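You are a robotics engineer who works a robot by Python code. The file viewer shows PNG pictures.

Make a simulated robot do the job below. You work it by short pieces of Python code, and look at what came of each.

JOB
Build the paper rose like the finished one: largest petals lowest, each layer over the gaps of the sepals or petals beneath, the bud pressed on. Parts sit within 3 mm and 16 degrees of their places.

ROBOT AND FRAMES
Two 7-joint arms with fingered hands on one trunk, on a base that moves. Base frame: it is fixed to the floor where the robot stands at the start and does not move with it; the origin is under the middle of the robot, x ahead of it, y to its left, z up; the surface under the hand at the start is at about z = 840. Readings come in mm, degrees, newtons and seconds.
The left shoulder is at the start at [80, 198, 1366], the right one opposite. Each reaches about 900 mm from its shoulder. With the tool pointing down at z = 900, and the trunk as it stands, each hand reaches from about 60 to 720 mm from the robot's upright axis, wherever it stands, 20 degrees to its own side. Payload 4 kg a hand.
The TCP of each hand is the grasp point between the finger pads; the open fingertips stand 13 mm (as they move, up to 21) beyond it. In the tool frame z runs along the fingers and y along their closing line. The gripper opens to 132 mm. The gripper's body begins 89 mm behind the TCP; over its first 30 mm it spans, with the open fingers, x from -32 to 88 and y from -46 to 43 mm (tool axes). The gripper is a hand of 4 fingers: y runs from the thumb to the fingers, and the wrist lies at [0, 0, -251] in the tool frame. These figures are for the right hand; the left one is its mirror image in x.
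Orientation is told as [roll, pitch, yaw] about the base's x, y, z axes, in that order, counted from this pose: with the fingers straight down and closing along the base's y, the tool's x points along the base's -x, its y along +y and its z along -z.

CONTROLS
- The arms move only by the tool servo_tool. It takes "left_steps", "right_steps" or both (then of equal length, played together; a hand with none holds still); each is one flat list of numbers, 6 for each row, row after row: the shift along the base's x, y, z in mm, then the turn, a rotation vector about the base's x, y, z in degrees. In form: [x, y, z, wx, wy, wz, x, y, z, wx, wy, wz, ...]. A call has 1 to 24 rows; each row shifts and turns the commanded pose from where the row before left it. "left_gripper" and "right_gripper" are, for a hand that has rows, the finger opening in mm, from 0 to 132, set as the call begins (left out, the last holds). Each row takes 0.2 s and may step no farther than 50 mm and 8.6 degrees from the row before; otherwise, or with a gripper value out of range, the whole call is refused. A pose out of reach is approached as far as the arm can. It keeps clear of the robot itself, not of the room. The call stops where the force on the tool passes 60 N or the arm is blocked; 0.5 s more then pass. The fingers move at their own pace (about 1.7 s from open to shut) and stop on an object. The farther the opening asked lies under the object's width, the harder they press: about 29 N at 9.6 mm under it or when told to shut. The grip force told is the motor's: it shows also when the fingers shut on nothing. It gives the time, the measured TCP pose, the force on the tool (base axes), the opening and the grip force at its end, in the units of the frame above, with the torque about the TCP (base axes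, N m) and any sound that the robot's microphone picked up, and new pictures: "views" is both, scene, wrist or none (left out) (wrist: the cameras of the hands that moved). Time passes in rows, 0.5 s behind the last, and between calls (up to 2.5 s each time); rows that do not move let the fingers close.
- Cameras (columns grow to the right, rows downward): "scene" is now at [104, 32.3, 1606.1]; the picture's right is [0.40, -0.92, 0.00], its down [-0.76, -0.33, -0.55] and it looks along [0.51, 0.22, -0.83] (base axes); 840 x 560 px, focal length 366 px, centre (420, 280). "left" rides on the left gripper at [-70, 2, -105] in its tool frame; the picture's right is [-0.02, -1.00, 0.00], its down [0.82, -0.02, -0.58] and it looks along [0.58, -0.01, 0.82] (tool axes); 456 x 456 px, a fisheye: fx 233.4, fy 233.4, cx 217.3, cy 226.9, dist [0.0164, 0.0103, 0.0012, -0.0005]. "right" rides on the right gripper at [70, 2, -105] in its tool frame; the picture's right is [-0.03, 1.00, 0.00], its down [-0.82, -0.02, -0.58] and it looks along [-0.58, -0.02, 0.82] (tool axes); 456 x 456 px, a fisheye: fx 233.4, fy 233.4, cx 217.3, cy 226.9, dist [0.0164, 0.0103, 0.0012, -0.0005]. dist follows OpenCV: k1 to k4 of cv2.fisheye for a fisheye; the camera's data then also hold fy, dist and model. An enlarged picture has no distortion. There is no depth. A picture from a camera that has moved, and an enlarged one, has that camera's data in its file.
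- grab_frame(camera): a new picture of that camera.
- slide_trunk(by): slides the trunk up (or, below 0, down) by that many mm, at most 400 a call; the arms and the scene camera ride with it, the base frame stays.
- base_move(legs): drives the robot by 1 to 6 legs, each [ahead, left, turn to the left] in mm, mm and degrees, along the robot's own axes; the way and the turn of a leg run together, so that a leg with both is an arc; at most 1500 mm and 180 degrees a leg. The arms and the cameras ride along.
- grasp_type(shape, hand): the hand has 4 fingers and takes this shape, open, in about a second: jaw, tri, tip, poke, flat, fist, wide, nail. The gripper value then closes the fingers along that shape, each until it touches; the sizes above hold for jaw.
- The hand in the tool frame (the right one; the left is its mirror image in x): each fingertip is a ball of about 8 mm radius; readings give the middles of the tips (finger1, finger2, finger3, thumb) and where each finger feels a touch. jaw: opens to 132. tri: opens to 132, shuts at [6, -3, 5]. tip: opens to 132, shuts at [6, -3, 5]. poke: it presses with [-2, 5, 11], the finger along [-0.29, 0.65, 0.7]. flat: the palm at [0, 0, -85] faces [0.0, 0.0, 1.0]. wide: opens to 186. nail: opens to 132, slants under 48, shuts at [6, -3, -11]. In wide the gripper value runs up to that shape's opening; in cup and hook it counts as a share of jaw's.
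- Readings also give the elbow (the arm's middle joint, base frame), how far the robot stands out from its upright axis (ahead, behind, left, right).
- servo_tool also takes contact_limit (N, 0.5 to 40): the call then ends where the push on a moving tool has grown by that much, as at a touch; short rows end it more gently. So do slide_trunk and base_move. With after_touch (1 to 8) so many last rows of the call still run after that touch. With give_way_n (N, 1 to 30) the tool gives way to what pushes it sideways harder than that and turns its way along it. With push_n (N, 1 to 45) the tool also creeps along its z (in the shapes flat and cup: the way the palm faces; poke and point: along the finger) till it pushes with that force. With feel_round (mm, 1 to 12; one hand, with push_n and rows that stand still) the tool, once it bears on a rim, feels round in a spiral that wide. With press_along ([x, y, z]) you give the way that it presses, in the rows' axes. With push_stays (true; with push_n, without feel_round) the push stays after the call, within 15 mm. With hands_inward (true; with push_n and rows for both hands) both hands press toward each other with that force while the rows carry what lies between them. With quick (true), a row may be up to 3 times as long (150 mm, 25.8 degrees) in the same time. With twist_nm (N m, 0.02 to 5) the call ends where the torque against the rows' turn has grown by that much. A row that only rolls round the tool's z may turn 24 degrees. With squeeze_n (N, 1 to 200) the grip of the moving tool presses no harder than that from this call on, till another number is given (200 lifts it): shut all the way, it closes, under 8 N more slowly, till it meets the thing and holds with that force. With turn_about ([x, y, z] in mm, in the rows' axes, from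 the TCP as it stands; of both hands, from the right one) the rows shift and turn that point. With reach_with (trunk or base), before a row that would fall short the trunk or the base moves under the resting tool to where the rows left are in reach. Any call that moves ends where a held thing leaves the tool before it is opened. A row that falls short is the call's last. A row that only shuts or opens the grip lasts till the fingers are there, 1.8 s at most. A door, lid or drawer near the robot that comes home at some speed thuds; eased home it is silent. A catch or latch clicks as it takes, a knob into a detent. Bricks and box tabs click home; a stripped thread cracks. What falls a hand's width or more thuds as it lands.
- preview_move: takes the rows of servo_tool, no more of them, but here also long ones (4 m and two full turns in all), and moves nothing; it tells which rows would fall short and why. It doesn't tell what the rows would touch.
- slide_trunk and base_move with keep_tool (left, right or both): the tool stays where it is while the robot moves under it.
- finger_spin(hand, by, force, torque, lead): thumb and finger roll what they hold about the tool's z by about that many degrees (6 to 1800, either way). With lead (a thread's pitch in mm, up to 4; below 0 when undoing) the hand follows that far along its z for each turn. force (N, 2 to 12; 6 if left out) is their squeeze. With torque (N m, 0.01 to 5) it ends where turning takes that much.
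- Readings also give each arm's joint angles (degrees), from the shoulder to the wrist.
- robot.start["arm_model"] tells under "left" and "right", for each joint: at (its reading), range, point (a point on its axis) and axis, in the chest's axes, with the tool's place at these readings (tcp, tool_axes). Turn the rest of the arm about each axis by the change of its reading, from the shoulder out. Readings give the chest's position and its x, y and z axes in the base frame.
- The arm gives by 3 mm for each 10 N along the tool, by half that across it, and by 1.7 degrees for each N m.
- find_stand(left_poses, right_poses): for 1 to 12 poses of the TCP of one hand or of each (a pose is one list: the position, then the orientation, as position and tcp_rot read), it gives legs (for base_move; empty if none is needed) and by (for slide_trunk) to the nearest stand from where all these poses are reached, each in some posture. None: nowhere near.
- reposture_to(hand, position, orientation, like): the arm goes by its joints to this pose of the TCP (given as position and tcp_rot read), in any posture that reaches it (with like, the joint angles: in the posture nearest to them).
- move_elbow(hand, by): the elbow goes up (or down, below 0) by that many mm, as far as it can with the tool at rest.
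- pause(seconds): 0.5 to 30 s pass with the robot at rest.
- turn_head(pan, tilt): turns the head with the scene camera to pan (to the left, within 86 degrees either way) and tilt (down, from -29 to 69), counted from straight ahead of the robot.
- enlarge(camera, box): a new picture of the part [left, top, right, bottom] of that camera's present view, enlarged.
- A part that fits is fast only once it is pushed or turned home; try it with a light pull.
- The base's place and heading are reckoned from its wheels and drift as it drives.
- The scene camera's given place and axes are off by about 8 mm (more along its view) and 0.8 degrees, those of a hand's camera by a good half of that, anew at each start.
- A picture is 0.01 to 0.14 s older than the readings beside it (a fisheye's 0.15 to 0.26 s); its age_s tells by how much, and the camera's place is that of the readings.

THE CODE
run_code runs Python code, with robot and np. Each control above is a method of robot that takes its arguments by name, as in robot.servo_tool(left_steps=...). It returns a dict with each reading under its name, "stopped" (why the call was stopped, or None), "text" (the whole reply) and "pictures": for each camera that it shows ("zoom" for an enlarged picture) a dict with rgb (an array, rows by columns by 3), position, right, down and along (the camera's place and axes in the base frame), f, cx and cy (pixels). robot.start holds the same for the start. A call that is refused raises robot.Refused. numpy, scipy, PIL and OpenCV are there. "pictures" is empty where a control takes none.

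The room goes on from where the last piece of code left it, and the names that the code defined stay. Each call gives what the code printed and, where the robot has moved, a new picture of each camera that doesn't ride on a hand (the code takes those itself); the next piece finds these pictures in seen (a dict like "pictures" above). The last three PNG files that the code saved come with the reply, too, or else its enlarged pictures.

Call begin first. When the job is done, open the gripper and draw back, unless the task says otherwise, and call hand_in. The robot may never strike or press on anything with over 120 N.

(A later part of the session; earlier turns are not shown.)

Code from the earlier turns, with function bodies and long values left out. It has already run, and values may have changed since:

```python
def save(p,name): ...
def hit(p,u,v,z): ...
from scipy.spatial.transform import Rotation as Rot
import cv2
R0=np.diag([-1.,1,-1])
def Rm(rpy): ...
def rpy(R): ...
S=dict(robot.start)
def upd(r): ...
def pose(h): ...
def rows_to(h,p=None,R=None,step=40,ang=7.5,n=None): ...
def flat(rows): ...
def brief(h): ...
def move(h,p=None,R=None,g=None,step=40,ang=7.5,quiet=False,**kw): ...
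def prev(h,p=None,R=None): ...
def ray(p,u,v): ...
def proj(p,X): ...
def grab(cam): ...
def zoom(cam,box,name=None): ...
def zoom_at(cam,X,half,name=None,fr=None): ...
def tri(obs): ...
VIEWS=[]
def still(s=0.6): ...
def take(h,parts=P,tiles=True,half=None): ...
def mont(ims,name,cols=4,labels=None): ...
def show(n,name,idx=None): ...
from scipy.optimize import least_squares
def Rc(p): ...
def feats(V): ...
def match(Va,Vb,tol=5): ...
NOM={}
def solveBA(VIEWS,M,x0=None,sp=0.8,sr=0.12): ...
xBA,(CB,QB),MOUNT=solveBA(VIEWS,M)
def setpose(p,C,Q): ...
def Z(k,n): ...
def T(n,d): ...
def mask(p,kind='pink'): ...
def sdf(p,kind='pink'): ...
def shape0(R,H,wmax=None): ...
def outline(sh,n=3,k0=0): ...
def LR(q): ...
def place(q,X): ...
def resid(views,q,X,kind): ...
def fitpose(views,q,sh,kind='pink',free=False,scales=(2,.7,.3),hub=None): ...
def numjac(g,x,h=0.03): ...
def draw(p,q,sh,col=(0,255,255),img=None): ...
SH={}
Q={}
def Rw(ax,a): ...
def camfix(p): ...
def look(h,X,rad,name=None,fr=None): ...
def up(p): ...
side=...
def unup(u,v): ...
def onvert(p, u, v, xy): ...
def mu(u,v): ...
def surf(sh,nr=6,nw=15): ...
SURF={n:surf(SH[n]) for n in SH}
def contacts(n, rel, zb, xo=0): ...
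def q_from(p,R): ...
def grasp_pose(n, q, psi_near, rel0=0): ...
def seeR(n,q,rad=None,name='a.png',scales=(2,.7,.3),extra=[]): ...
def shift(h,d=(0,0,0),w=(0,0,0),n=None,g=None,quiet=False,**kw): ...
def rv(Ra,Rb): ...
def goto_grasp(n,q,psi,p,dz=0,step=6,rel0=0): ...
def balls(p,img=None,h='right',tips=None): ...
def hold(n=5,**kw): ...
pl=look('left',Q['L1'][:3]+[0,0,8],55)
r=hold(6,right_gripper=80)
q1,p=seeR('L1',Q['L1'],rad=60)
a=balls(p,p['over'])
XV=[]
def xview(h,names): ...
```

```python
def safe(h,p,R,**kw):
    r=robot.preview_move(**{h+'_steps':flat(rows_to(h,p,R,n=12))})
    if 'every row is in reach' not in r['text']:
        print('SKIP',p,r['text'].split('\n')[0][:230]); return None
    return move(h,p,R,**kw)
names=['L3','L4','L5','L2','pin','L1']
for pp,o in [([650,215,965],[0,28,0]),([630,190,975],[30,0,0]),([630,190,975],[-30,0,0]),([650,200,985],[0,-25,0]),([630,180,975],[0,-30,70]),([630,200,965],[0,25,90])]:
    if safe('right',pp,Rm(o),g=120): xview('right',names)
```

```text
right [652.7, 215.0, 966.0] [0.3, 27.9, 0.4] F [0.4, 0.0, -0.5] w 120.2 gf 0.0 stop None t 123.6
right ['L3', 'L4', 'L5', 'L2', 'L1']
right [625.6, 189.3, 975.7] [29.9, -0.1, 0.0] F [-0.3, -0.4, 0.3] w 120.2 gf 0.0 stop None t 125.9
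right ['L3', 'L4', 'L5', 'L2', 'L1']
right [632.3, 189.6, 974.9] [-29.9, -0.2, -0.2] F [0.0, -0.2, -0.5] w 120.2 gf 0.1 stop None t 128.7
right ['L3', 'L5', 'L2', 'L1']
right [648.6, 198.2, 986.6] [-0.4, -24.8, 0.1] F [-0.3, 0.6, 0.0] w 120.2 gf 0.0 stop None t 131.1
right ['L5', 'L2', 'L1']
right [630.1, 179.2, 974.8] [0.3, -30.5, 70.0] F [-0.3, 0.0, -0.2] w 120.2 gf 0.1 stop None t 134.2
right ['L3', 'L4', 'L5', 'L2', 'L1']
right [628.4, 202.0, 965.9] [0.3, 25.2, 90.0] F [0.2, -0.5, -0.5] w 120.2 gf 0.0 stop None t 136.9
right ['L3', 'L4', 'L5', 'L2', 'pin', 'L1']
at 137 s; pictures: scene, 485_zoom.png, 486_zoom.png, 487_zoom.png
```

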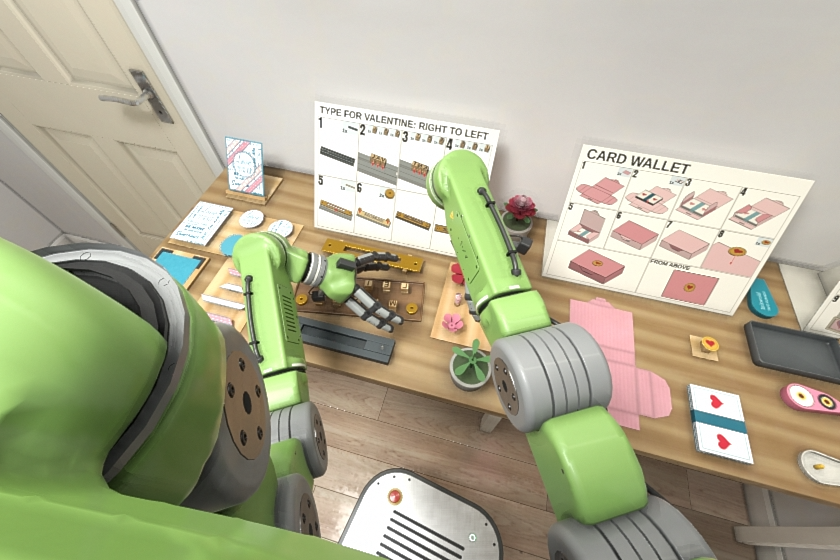

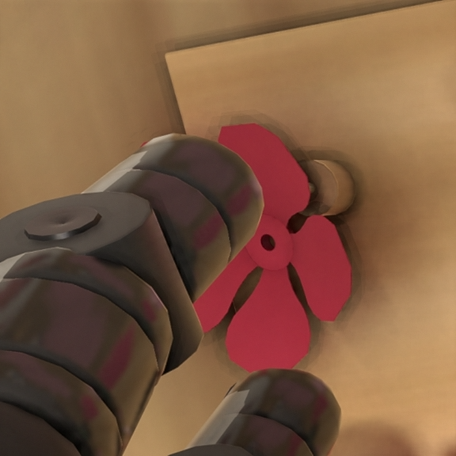

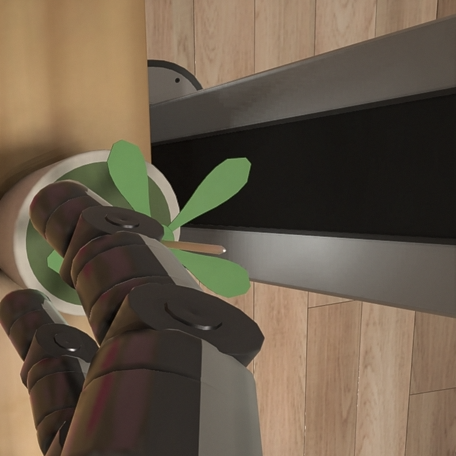

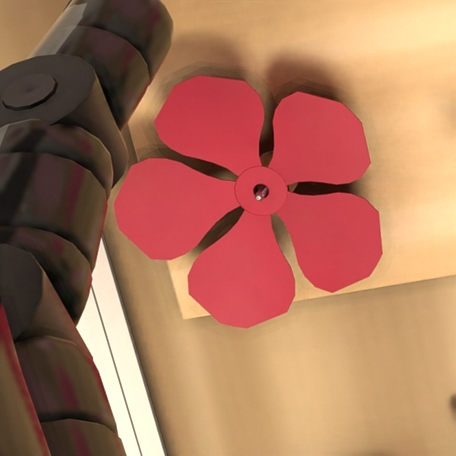

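```python
def fitcam(d,names,scales=(2,.7,.3),prior=(2.,.25),Qs=None):
    Qs=Qs or Q
    ps=[(n,d[n]) for n in names if n in d]; p0=ps[0][1]; C0,Q0=p0['position'].copy(),Rc(p0)
    def g(x,sc=None):
        Qn=Rot.from_rotvec(x[3:]*0.3,degrees=True).as_matrix()@Q0
        for n,p in d.items(): setpose(p,C0+x[:3],Qn)
        r=np.concatenate([resid([p],Qs[n],outline(SH[n]),'green' if n=='pin' else 'pink') for n,p in ps])
        if sc is None: return r
        return np.concatenate([np.sign(r)*sc*np.sqrt(np.log1p((r/sc)**2)),x[:3]/prior[0]*.5,x[3:]*.3/prior[1]*.5])
    x=np.zeros(6)
    for sc in scales:
        gg=lambda x:g(x,sc); x=least_squares(gg,x,jac=lambda x:numjac(gg,x),max_nfev=20).x
    r=g(x); return x*[1,1,1,.3,.3,.3],(np.median(abs(r)).round(2),(abs(r)<.4).mean().round(2))
for d in XV[1:]:
    print(fitcam(d,['L2','L3','L4','L5']))
vs=[d['L1'] for d in XV[1:]]
print('L1 now',fitpose(vs,q1,SH['L1'])[::2])
print(fitcam(XV[0],['L3','L4','L5','L2']), fitcam({k:side[k] for k in ['L3','L4','pin']},['L3','L4']))
ims=[]
for d in XV[:4]:
    for n in ['L2','L3','L4','L5']:
        if n in d: ims.append(draw(d[n],Q[n],SH[n]))
mont(ims,'a.png')
```

```text
(array([-1.45418451, -1.0625103 ,  0.01833678,  0.00006637, -0.0086061 ,  0.02721121]), (np.float64(0.06), np.float64(1.0)))
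(array([ 0.29031355,  0.80559323, -0.23349602, -0.02092731, -0.09002376, -0.09391849]), (np.float64(0.07), np.float64(0.99)))
(array([ 0.91325313, -1.72933018,  1.40877678, -0.13217634,  0.1229432 ,  0.00209735]), (np.float64(0.06), np.float64(1.0)))
(array([ 2.15163232, -0.21231053,  0.29059757, -0.03611829, -0.12892028, -0.01763429]), (np.float64(0.06), np.float64(0.98)))
(array([ 0.26015531,  1.42571386,  1.26215103, -0.03434702, -0.08154238, -0.01845755]), (np.float64(0.08), np.float64(0.95)))
(array([ 0.08375582, -0.50318689, -0.34229946, -0.04683421,  0.05586578,  0.00105444]), (np.float64(0.06), np.float64(0.91)))
L1 now (array([710.09801032, 286.81699189, 861.20471468,   0.06908201,  -0.18799725,   5.62029894]), (np.float64(0.125), np.float64(0.85)))
(array([ 0.84845744,  1.5824073 ,  3.24014912,  0.04325323,  0.30087919, -0.33538607]), (np.float64(0.56), np.float64(0.44))) (array([-2.32861793, -2.66388891,  4.66694888,  0.80310788,  0.13219568,  0.18704353]), (np.float64(1.7), np.float64(0.38)))
at 137 s; pictures: a.png
```

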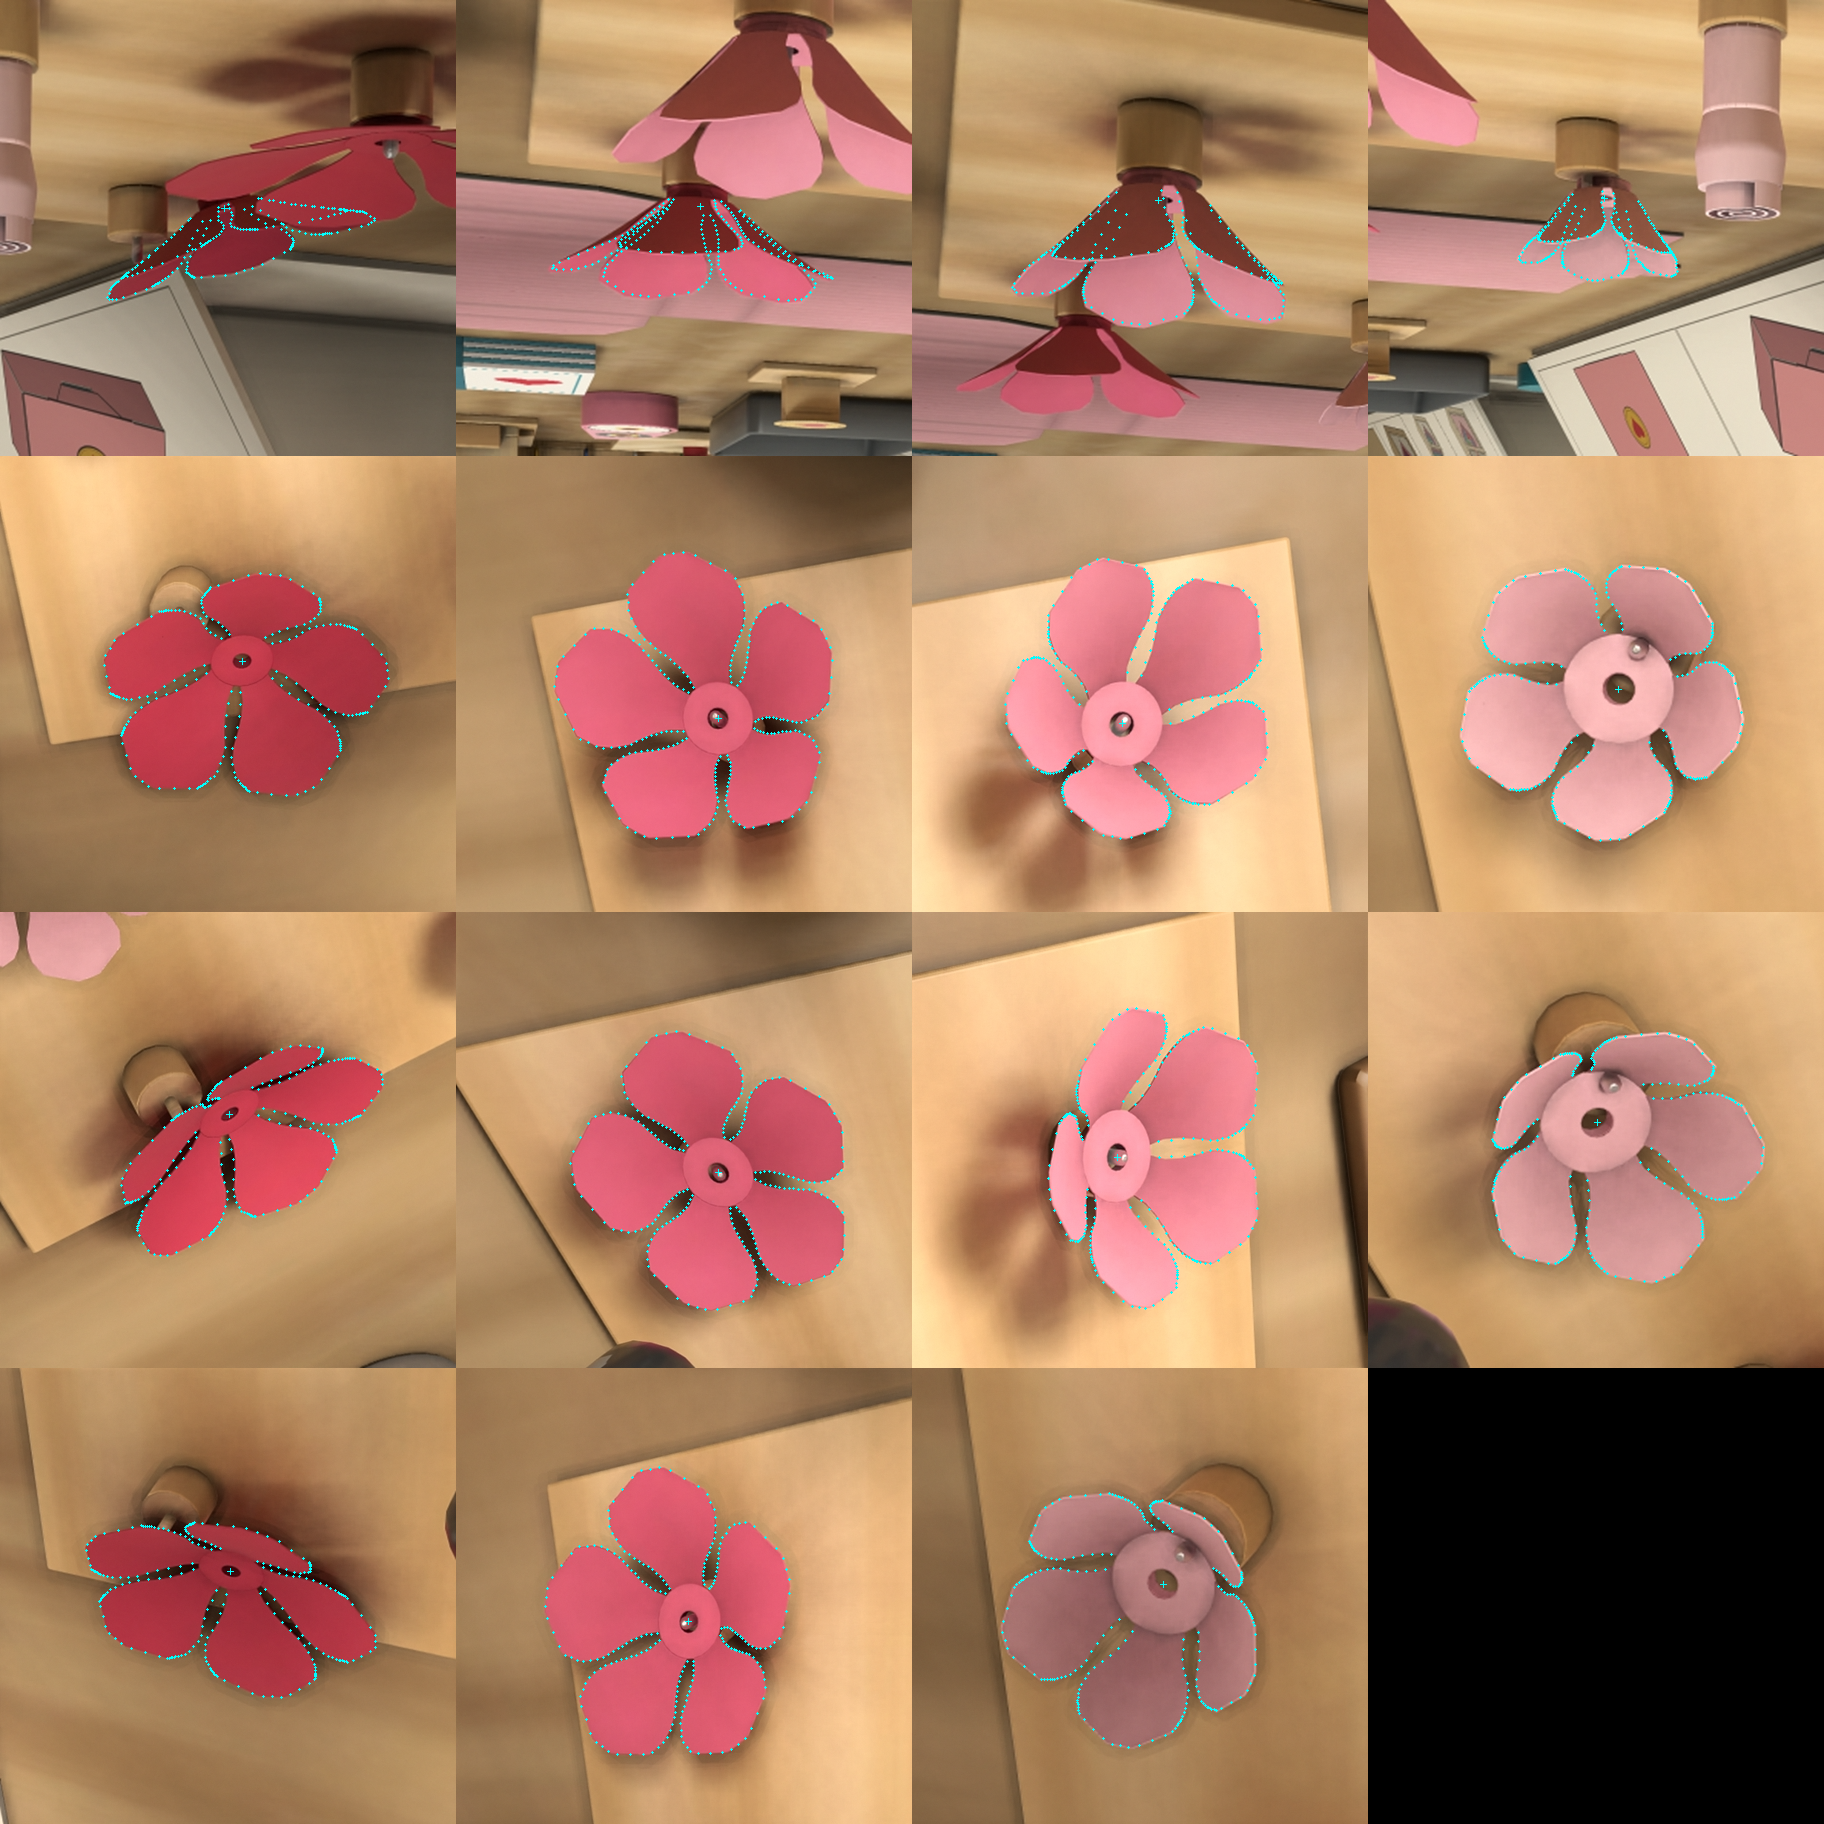

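```python
def rawtcp(p):
    C0,Q0=p['raw']; t0,Rn=NOM[p['cam']]; R2=Q0@Rn.T; p2=C0-R2@t0
    return (p2+p['tcp'][0])/2, Rot.from_matrix([R2,p['tcp'][1]]).mean().as_matrix()
OBS=[list(V['z'].values())[0] for V in VIEWS]+[list(d.values())[0] for d in XV[1:]]
c0=np.array([620,210,880.])
def mres(x):
    r=[]
    Rg=Rot.from_rotvec(x[15:18],degrees=True).as_matrix()
    for p in OBS:
        m=x[:6] if p['cam']=='right' else x[6:12]
        t=MOUNT[p['cam']][0]+m[:3]; Rr=Rot.from_rotvec(m[3:],degrees=True).as_matrix()@MOUNT[p['cam']][1]
        C=c0+x[12:15]+(1+x[18]/100)*Rg@(p['position']-c0); Qc=Rg@Rc(p)
        Rt=Qc@Rr.T; pt=C-Rt@t; pm,Rm_=rawtcp(p)
        r+=list((pt-pm)/0.4)+list(rv(Rt,Rm_)/0.06)
    return np.array(r)
sol=least_squares(mres,np.zeros(19)); xm=sol.x
print(xm.round(2)); print(np.sqrt(np.diag(np.linalg.inv(sol.jac.T@sol.jac))).round(2)); print(sol.fun.std())
print((sol.fun.reshape(-1,6)*[.4,.4,.4,.06,.06,.06]).round(2))
```

```text
[-0.8  -0.25  3.14  0.01 -0.01 -0.11  0.45  0.47  3.1  -0.   -0.01 -0.1   0.22  0.31 -2.46  0.01 -0.    0.11 -0.32]
[0.2  0.17 0.38 0.02 0.02 0.04 0.23 0.19 0.41 0.02 0.02 0.05 0.13 0.13 0.34 0.02 0.02 0.04 0.14]
0.8401149748378551
[[-0.19  0.12 -0.83  0.08  0.02  0.03]
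 [-0.4   0.19  0.01  0.05  0.04  0.02]
 [-0.35 -0.41  0.15  0.03 -0.01 -0.01]
 [-0.15 -0.23 -0.23 -0.03  0.    0.08]
 [ 0.15  0.16  0.29 -0.03  0.01 -0.02]
 [-0.07  0.84 -0.2  -0.01 -0.04 -0.04]
 [-0.08  0.62  0.14 -0.01  0.01 -0.04]
 [ 0.48 -1.01 -0.03 -0.04 -0.    0.03]
 [ 0.08  0.05  0.44  0.06  0.    0.07]
 [ 0.05  0.19 -0.52  0.04 -0.01  0.  ]
 [ 0.56  0.13  0.15  0.04  0.03 -0.07]
 [-0.38 -0.1   0.15 -0.01  0.04  0.03]
 [-0.28 -0.32 -0.39  0.02  0.   -0.05]
 [-0.54 -0.59  0.03 -0.03  0.    0.03]
 [ 0.15 -0.25 -0.42  0.   -0.03 -0.08]
 [ 0.35 -0.04  0.96 -0.11  0.08  0.01]
 [ 0.72  0.25  0.02  0.03 -0.12 -0.01]
 [-0.16  0.02  0.6  -0.02 -0.02 -0.  ]
 [ 0.05  0.39 -0.32 -0.05  0.02  0.  ]]
at 137 s; pictures: none, as the robot has not moved
```

```python
for h,m in (('right',xm[:6]),('left',xm[6:12])):
    MOUNT[h]=(MOUNT[h][0]+m[:3],Rot.from_rotvec(m[3:],degrees=True).as_matrix()@MOUNT[h][1])
Rg=Rot.from_rotvec(xm[15:18],degrees=True).as_matrix(); sg=1+xm[18]/100
def G(X): return c0+xm[12:15]+sg*Rg@(np.array(X,float)-c0)
Q['L1']=np.array([710.1,286.8,861.2,0,0,5.6])
for n in Q:
    Q[n]=q_from(G(Q[n][:3]),Rg@LR(Q[n])); SH[n]=SH[n]*sg; SURF[n]=surf(SH[n]); print(n,Q[n].round(2))
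for V in VIEWS:
    for p in V['tiles']+list(V['z'].values()): setpose(p,G(p['position']),Rg@Rc(p))
for d in XV[1:]:
    for p in d.values(): setpose(p,G(p['position']),Rg@Rc(p))
PIN=G([492.09,197.93,950.41]); BUD=G([635.32,277.59,885.89]); print(PIN,BUD,MOUNT['right'][0],MOUNT['left'][0])
gp,gR,gw,psi=grasp_pose('L1',Q['L1'],24)
move('right',[660,240,960],gR,g=gw+16)
move('right',gp+[0,0,55],gR)
move('right',gp+[0,0,24],gR,step=8)
q1,p=seeR('L1',Q['L1'])
goto_grasp('L1',q1,24,p,dz=12)
q1,p=seeR('L1',q1)
goto_grasp('L1',q1,24,p,dz=0,step=3)
q1,p=seeR('L1',q1,rad=60)
pl=look('left',Q['L1'][:3]+[0,0,8],55)
mont([p['full'],balls(p,p['over']),up(dict(rgb=balls(pl)))],'a.png'); print(S['right_fingertips'])
```

```text
L1 [709.89 287.03 858.82   0.01  -0.     5.71]
L3 [590.9  158.37 858.72   0.17   0.17  43.46]
L4 [572.79 267.27 858.87   0.29   0.28  60.48]
L5 [667.86 167.24 859.39  -2.88  -4.15   3.05]
L2 [749.54 195.8  849.14  -7.03  14.52  25.31]
pin [492.74 197.99 917.08  -0.11   0.23   9.4 ]
[492.74341347 198.03112388 947.71972471] [635.36577907 277.70749515 883.4243001 ] [  70.99509428    2.07109568 -101.09994155] [-64.63094363   2.7809408  -99.86829316]
right [660.0, 239.1, 958.5] [-0.3, 0.1, 24.0] F [0.0, 1.1, -0.2] w 79.6 gf 0.0 stop None t 139.8
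right [708.8, 288.3, 924.2] [-0.2, 0.2, 23.7] F [0.7, 0.3, 0.2] w 79.7 gf 0.1 stop None t 140.7
right [711.6, 288.1, 891.8] [0.4, -0.4, 23.5] F [0.8, 0.5, 0.1] w 79.7 gf 0.1 stop None t 142.0
L1 world [709.66 286.77 859.53   0.03   0.02   5.7 ] (np.float64(0.069), np.float64(1.0)) | in hand [ -2.32  -1.69 -32.52  -0.32   0.37 -17.86] | tcp [711.   288.98 892.07] [ 0.36 -0.36 23.56]
delta [ -1.89  -0.95 -10.04] [-0.44  0.21  0.14]
right [710.3, 288.9, 881.8] [-0.2, -0.1, 23.6] F [0.0, 0.7, 0.7] w 79.7 gf 0.0 stop None t 143.4
L1 world [709.87 287.01 859.52   0.19   0.13   5.79] (np.float64(0.067), np.float64(1.0)) | in hand [ -0.82  -1.88 -22.04   0.44   0.14 -17.83] | tcp [709.8  289.12 881.55] [-0.21 -0.1  23.62]
delta [ -0.47  -0.88 -11.53] [0.35 0.31 0.17]
right [709.7, 290.5, 870.7] [0.2, 0.1, 23.6] F [-0.5, 0.1, 0.4] w 79.7 gf 0.1 stop None t 145.2
L1 world [709.58 287.19 859.33   0.11  -0.     5.91] (np.float64(0.071), np.float64(0.99)) | in hand [ -0.03  -1.43 -11.39  -0.1   -0.09 -17.78] | tcp [709.06 288.48 870.73] [ 0.2   0.04 23.69]
[[17.4, 46.2, 6.3], [-18.1, 47.4, 5.5], [-17.9, -46.8, 6.1], [17.5, -46.9, 5.2]]
at 146 s; pictures: scene, a.png
```

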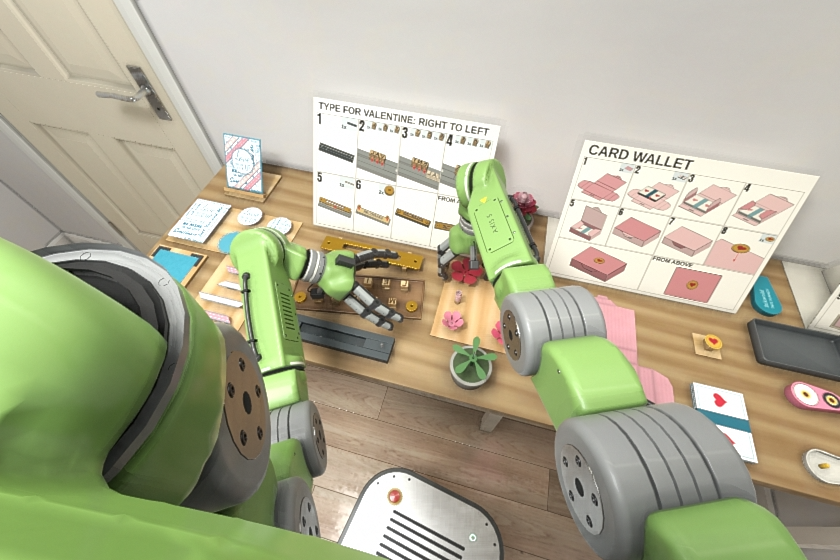

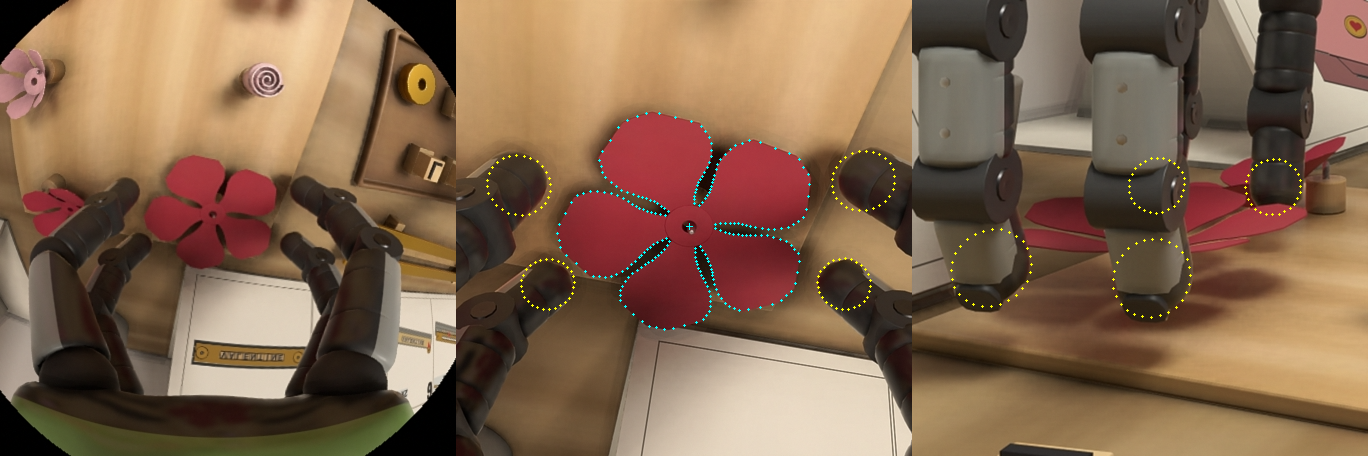

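```python
shift('right',[0,0,-1.6],n=2)
q1,p=seeR('L1',q1,rad=60)
ims=[]
for g in (66,62,58,54):
    r=hold(6,right_gripper=g,squeeze_n=2); print(g,r['right_grip_width'],r['right_grip_force'],r['right_mean force'],r['right_fingertips'],r.get('right_touch'))
    q1,p=seeR('L1',q1,rad=60); ims.append(balls(p,p['over']))
mont(ims,'a.png')
```

```text
right [708.1, 286.6, 868.6] [0.1, 0.1, 23.6] F [1.0, 1.2, -0.2] w 79.7 gf 0.1 stop None t 146.4
L1 world [709.33 286.69 859.02   0.16  -0.01   5.82] (np.float64(0.071), np.float64(0.99)) | in hand [  0.7   -0.67  -9.85  -0.08  -0.11 -17.76] | tcp [708.44 287.   868.87] [ 0.22  0.04 23.58]
66 65.8 0.2 [-0.05, 0.02, -0.2] [[18.5, 41.0, 4.8], [-18.1, 41.6, 4.8], [-17.0, -40.7, 5.6], [18.3, -41.1, 4.8]] None
L1 world [709.43 286.52 858.96  -0.03  -0.12   5.79] (np.float64(0.073), np.float64(1.0)) | in hand [  0.73  -0.88  -9.86  -0.3   -0.14 -17.79] | tcp [708.44 287.   868.82] [ 0.22  0.04 23.58]
62 61.4 0.1 [0.16, 0.09, -0.04] [[18.2, 39.9, 5.1], [-17.5, 39.2, 5.6], [-18.0, -37.6, 6.1], [18.8, -39.2, 4.7]] None
L1 world [709.37 286.5  859.21   2.91   1.99   5.39] (np.float64(0.072), np.float64(0.99)) | in hand [  0.66  -0.87  -9.61   3.23   0.61 -18.19] | tcp [708.44 287.   868.82] [ 0.22  0.04 23.58]
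58 57.9 0.2 [0.22, -0.05, 0.02] [[18.4, 36.7, 4.8], [-18.3, 35.8, 5.2], [-18.2, -37.0, 5.1], [18.2, -37.6, 5.3]] None
L1 world [709.28 286.55 859.61   6.35   4.24   4.61] (np.float64(0.084), np.float64(0.96)) | in hand [  0.6   -0.78  -9.21   7.29   1.3  -18.97] | tcp [708.44 287.   868.83] [ 0.23  0.04 23.58]
54 53.3 0.0 [-0.04, -0.05, 0.02] [[18.0, 35.5, 5.2], [-18.4, 34.7, 4.9], [-18.2, -34.8, 5.3], [17.9, -34.6, 4.5]] None
L1 world [709.19 286.62 859.88   8.41   5.78   4.5 ] (np.float64(0.082), np.float64(0.94)) | in hand [  0.55  -0.68  -8.94   9.79   1.89 -19.09] | tcp [708.44 287.   868.82] [ 0.22  0.04 23.58]
at 156 s; pictures: scene, a.png
```

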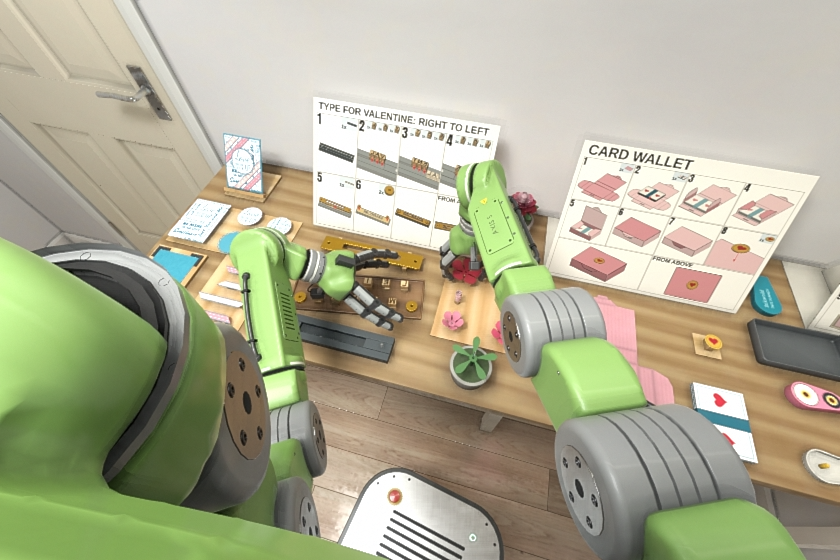

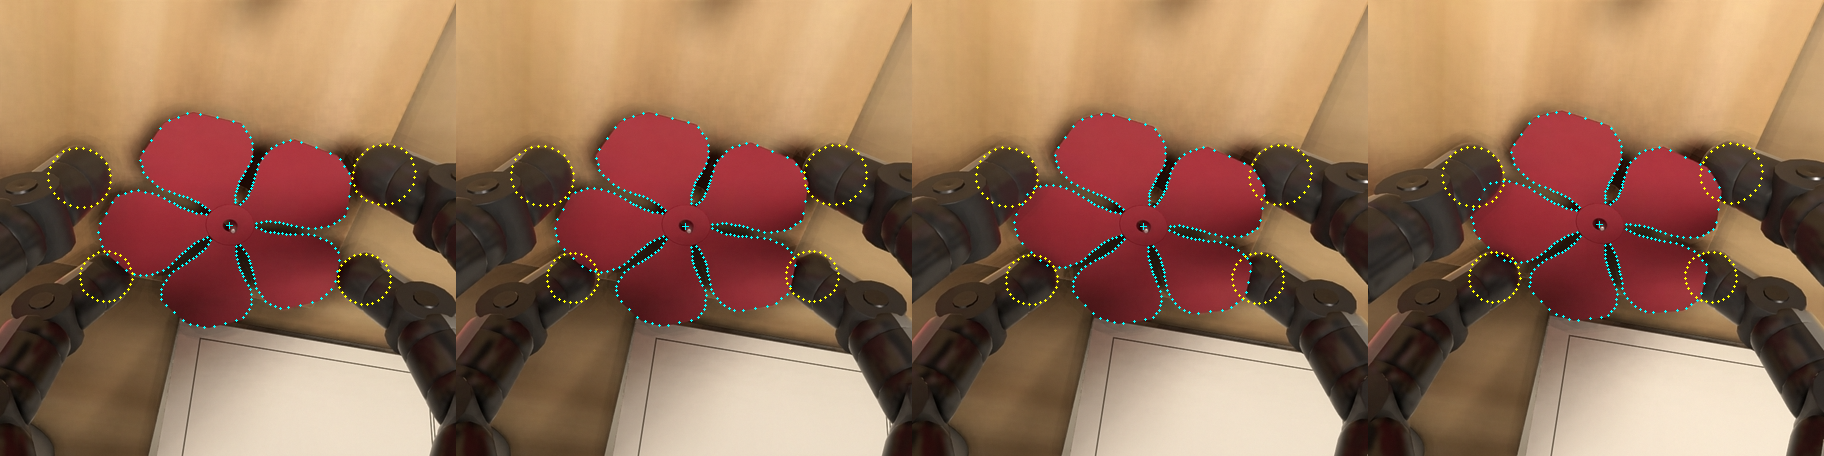

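```python
def inhand(q,p):
    pt,Rt=p['tcpm']; return q_from(R0@Rt.T@(q[:3]-pt),R0@Rt.T@LR(q))
def align(n,q,want,tol=0.4,it=4,rad=None,tilt=True):
    # want: in-hand pose of the layer
    for i in range(it+1):
        q,p=seeR(n,q,rad=rad); pt,Rt=p['tcpm']
        Rl=LR(q) if tilt else Rw('z',q[5])
        w=np.array(want,float); ih=inhand(q,p); w[5]+=72*np.round((ih[5]-w[5])/72)
        Rn=Rl@LR(w).T@R0; pn=q[:3]-Rn@R0@w[:3]
        d=pn-pt; wv=rv(Rn,Rt)
        if (abs(d).max()<tol and abs(wv).max()<0.8) or i==it: break
        shift('right',d,wv,n=max(2,int(np.ceil(np.linalg.norm(d)/4)),int(np.ceil(np.linalg.norm(wv)/3))),quiet=True)
    return q,p
def close_steps(n,q,gs,sq=2,rad=None,nrow=6):
    ims=[]
    for g in gs:
        r=hold(nrow,right_gripper=float(g),squeeze_n=sq); print('g',g,r['right_grip_width'],r['right_grip_force'],r['right_mean force'],r['right_fingertips'],r.get('right_touch'))
        q,p=seeR(n,q,rad=rad); ims.append(balls(p,p['over']))
        if r['right_grip_force']>0.6*sq: break
    return q,p,ims
hold(6,right_gripper=76)
q1,p=align('L1',Q['L1'],[0,-3.4,-8.5,0,0,-18],rad=60)
q1,p,ims=close_steps('L1',q1,(62,58.5,55),rad=60)
mont(ims,'a.png')
```

```text
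L1 world [708.89 287.16 858.91   0.15  -0.07   4.52] (np.float64(0.066), np.float64(1.0)) | in hand [  0.49  -0.07  -9.92  -0.12  -0.17 -19.06] | tcp [708.44 287.   868.82] [ 0.22  0.04 23.58]
L1 world [710.12 287.51 858.3    0.21  -0.12   4.53] (np.float64(0.064), np.float64(1.0)) | in hand [ -0.45  -4.08  -8.99  -0.02  -0.3  -18.29] | tcp [708.98 291.42 867.31] [ 0.17  0.11 22.82]
L1 world [709.7  286.87 859.02   0.14   0.02   4.52] (np.float64(0.069), np.float64(1.0)) | in hand [  0.17  -3.31  -8.61  -0.08   0.16 -18.29] | tcp [708.25 289.81 867.64] [ 0.21 -0.19 22.81]
g 62 62.0 0.0 [0.09, -0.05, -0.05] [[17.7, 39.6, 5.6], [-18.2, 39.7, 5.0], [-17.8, -38.9, 5.8], [17.7, -38.6, 4.5]] None
L1 world [709.71 286.88 859.09   0.22  -0.07   4.56] (np.float64(0.077), np.float64(0.98)) | in hand [  0.19  -3.3   -8.54  -0.03   0.04 -18.25] | tcp [708.24 289.81 867.64] [ 0.21 -0.19 22.81]
g 58.5 57.8 0.0 [0.09, 0.3, -0.06] [[18.6, 37.0, 4.6], [-17.9, 36.9, 5.1], [-17.4, -37.1, 6.0], [18.1, -36.9, 5.4]] None
L1 world [709.22 287.34 859.96   2.3   -0.9    5.16] (np.float64(0.083), np.float64(0.97)) | in hand [ -0.09  -2.68  -7.67   1.56  -1.53 -17.65] | tcp [708.25 289.81 867.64] [ 0.21 -0.19 22.81]
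g 55 53.5 1.0 [0.08, -0.43, 0.02] [[17.5, 33.9, 4.5], [-17.9, 34.2, 5.1], [-18.7, -34.3, 4.8], [18.7, -34.9, 5.1]] [None, None, [-13.9, -30.4, 0.9], [12.7, -29.6, 3.0]]
L1 world [709.69 287.91 862.46   3.82  -2.69   5.27] (np.float64(0.099), np.float64(0.92)) | in hand [  0.55  -2.26  -5.17   2.27  -3.77 -17.54] | tcp [708.3  289.75 867.64] [ 0.21 -0.19 22.81]
at 168 s; pictures: scene, a.png
```

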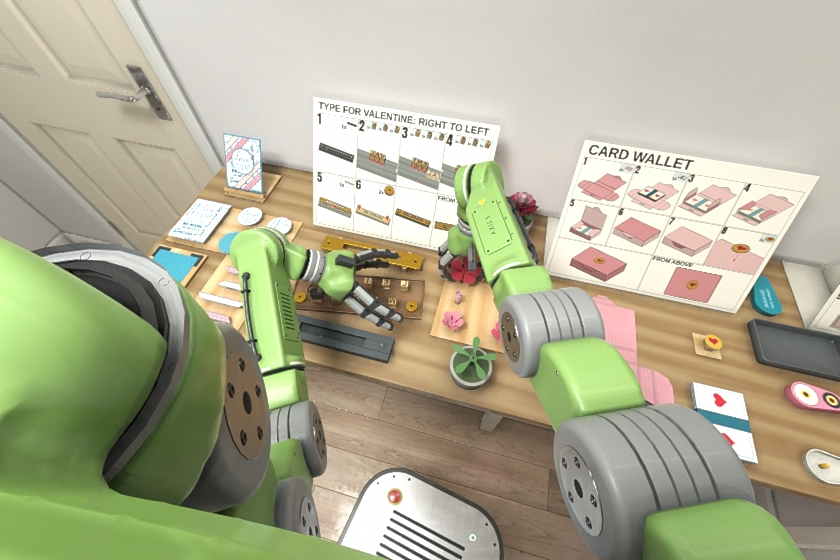

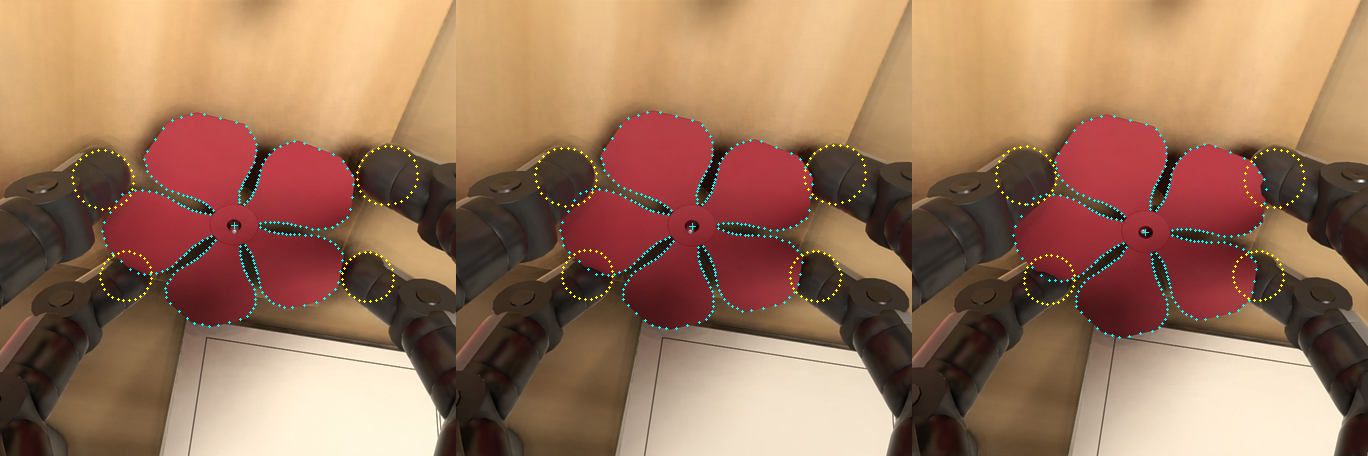

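```python
def carry(n,q,p,rad=None,extra=None):
    # predict from the in-hand pose, then fit
    ih=inhand(q,p); still(0.5); pt,Rt=pose('right')
    qq=q_from(pt+Rt@R0@ih[:3],Rt@R0@LR(ih))
    return seeR(n,qq,rad=rad)
still(2); q1,p=seeR('L1',q1,rad=60); brief('right')
shift('right',[0,0,12],n=8)
q1,p=carry('L1',q1,p,60)
pl=look('left',q1[:3]+[0,0,3],55)
a=[balls(p,p['over']),up(dict(rgb=draw(pl,q1,SH['L1'])))]
shift('right',[0,0,40],n=8)
q1,p=carry('L1',q1,p,60)
pl=look('left',q1[:3]+[0,0,3],55)
mont(a+[balls(p,p['over']),up(pl)],'a.png'); print(S['right_fingertips'],S.get('right_touch'))
```

```text
L1 world [709.57 287.85 862.53   3.74  -2.75   5.28] (np.float64(0.094), np.float64(0.93)) | in hand [  0.48  -2.24  -5.05   2.17  -3.8  -17.53] | tcp [708.25 289.7  867.59] [ 0.21 -0.19 22.81]
right [707.9, 289.3, 867.3] [0.2, -0.2, 22.8] F [0.4, -0.1, -0.3] w 53.4 gf 0.8 stop None t 170.1
right [706.7, 289.2, 874.5] [0.2, -0.2, 22.8] F [0.3, -0.4, -0.1] w 55.1 gf 0.1 stop stopped in row 6 (right hand): the held thing left the tool; the commanded pose is now the measured one t 171.6
L1 world [695.29 279.99 875.56   6.54  35.57   4.18] (np.float64(1.748), np.float64(0.25)) | in hand [-14.28  -4.     1.09  19.65  30.43 -18.68] | tcp [706.91 289.21 874.53] [ 0.18 -0.18 22.78]
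right [707.0, 289.7, 914.0] [0.2, -0.2, 22.8] F [-1.0, -0.8, -0.7] w 55.2 gf 0.1 stop None t 175.2
L1 world [676.35 273.88 924.92 -26.61  62.27   4.87] (np.float64(1.043), np.float64(0.25)) | in hand [-33.9   -2.35  10.88  -0.53  67.87 -18.04] | tcp [706.71 289.21 914.14] [ 0.2  -0.15 22.77]
[[17.9, 34.9, 4.6], [-17.9, 35.8, 5.3], [-18.7, -34.3, 4.8], [18.7, -34.9, 5.1]] [None, None, [-13.6, -30.7, 1.1], [13.3, -30.3, 2.7]]
at 176 s; pictures: scene, a.png
```

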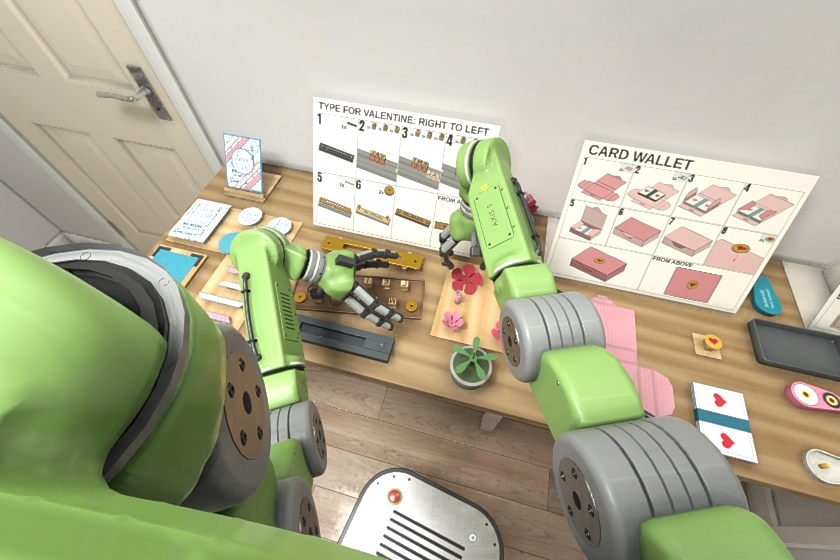

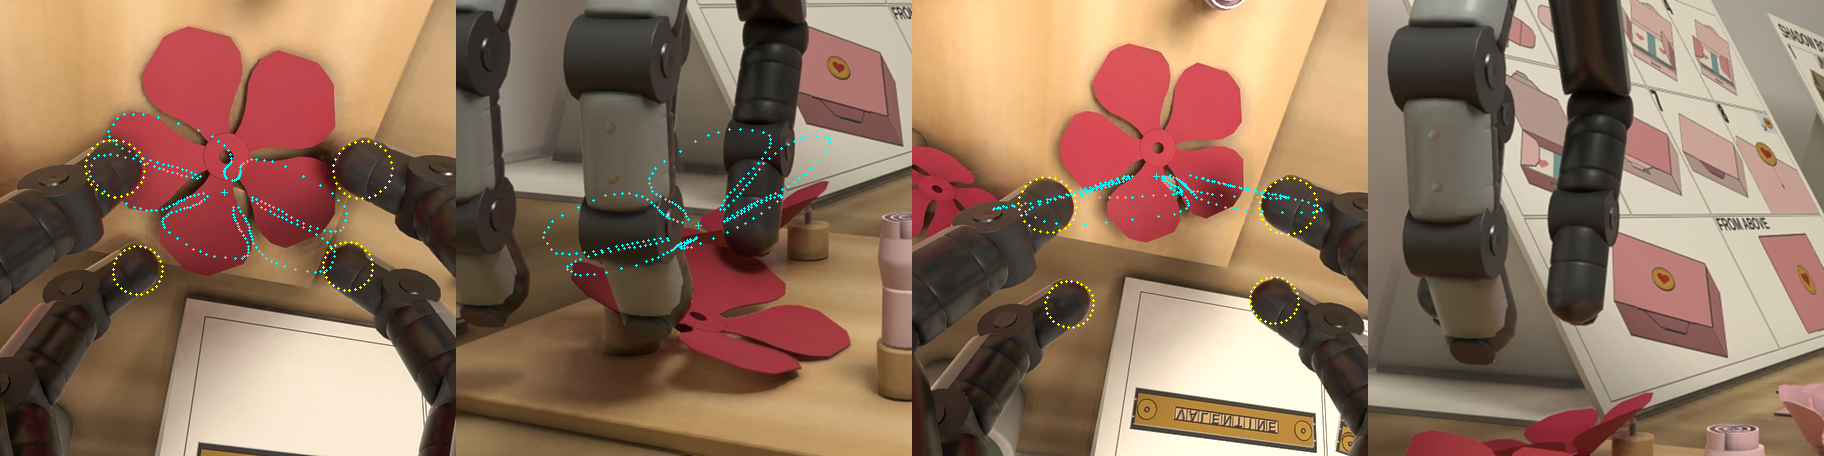

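```python
def findlayer(n,views,c,tilts=((0,0),),dxy=0):
    best=None; X=outline(SH[n],n=1)
    for t in tilts:
        for y in range(0,72,4):
            q=np.array(list(c)+[*t,y],float); cst=np.log1p(resid(views,q,X,'pink')**2).sum()
            if best is None or cst<best[0]: best=(cst,q)
    return fitpose(views,best[1],SH[n],scales=(4,2,.7,.3))
c=hit(p,1158-912,148,849); print(c)
hold(3,right_gripper=100)
still(); p=look('right',c,55); pl=look('left',c+[0,0,5],50)
q1,_,st=findlayer('L1',[p],c,[(0,-10),(0,-20),(10,-15),(-10,-15)]); print(q1.round(2),st)
pl2=look('left',Q['L2'][:3]+[-10,0,8],45)
mont([draw(p,q1,SH['L1']),up(dict(rgb=draw(pl,q1,SH['L1']))),up(pl2)],'a.png')
W=place(q1,SURF['L1']); print('lowest',W[W[:,2].argmin()].round(1))
```

```text
[694.63429137 279.12806011 849.        ]
[693.46 278.72 852.58   4.48 -22.77   7.58] (np.float64(0.104), np.float64(1.0))
lowest [661.6 267.3 844.6]
at 178 s; pictures: scene, a.png
```

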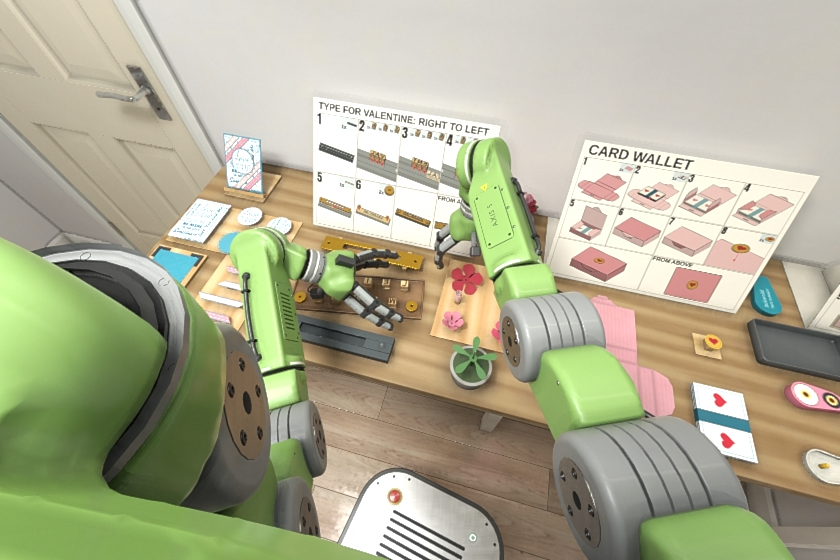

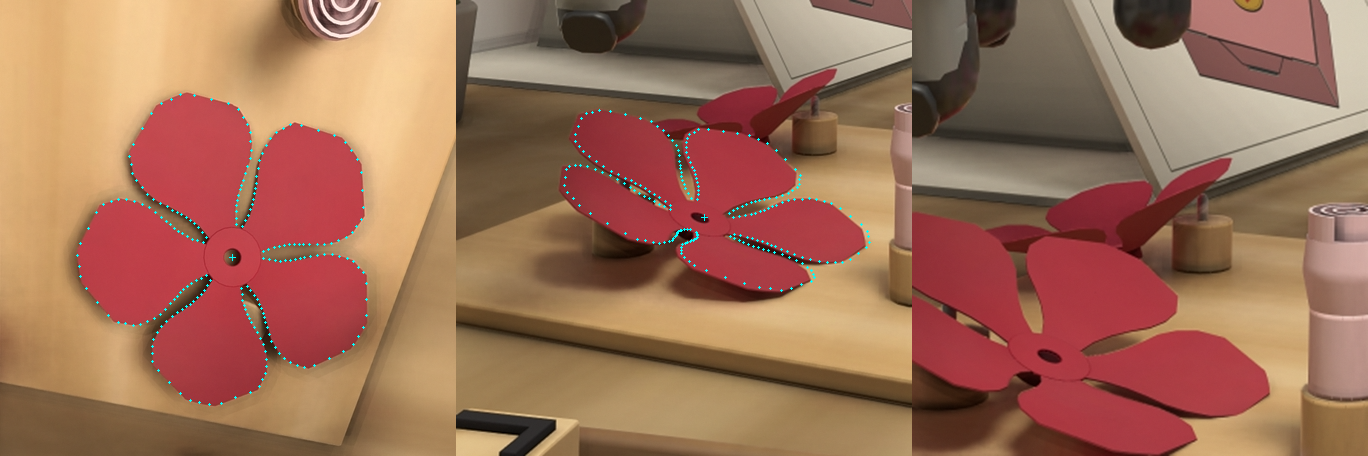

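```python
def tcp_for(q,want,psi_near):
    w=np.array(want,float); best=None
    for k in range(5):
        w2=w.copy(); w2[5]+=72*k
        Rn=LR(q)@LR(w2).T@R0; pn=q[:3]-Rn@R0@w[:3]
        ps=q_from(pn,Rn@R0)[5]; e=abs((ps-psi_near+180)%360-180)
        if best is None or e<best[0]: best=(e,pn,Rn)
    return best[1],best[2]
def tips_world(pn,Rn,g): return np.array([pn+Rn@np.array([sx*18,sy*(g/2+8),5]) for sx in(1,-1) for sy in(1,-1)]).round(1)
W1=[-18,5,-11.1,0.3,0,-18]
pn,Rn=tcp_for(q1,W1,25); print(pn,rpy(Rn)); print(tips_world(pn,Rn,78),tips_world(pn,Rn,66))
safe('right',pn+[0,0,55],Rn,g=80)
safe('right',pn+[0,0,26],Rn,step=8)
q1,p=seeR('L1',q1,rad=60)
pl=look('left',q1[:3]+[0,0,15],60)
mont([p['full'],balls(p,p['over']),up(dict(rgb=balls(pl)))],'a.png'); print(S['right_joint angles'])
```

```text
[706.04756687 280.90187128 870.16381668] [ -6.40864027 -22.43451367  26.795719  ]
[[673.9 316.4 853.9]
 [712.4 231.2 863.6]
 [703.6 331.4 867.6]
 [742.1 246.2 877.3]] [[676.3 310.9 854.5]
 [709.9 236.6 862.9]
 [706.  325.9 868.2]
 [739.7 251.6 876.7]]
right [706.1, 280.7, 926.3] [-6.4, -22.2, 26.8] F [0.4, 0.0, -0.5] w 79.9 gf 0.0 stop None t 179.8
right [706.2, 280.7, 894.7] [-6.4, -22.6, 27.0] F [-0.2, -0.4, -0.5] w 79.8 gf 0.0 stop None t 181.1
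L1 world [694.47 279.58 851.82   4.82 -22.64   7.8 ] (np.float64(0.144), np.float64(0.94)) | in hand [-27.23   7.96 -34.78   0.66   0.22 -17.97] | tcp [706.5  281.22 895.03] [ -6.48 -22.66  26.95]
[-36.3, 27.0, 13.1, 69.0, 136.2, 106.2, 65.7]
at 182 s; pictures: scene, a.png
```

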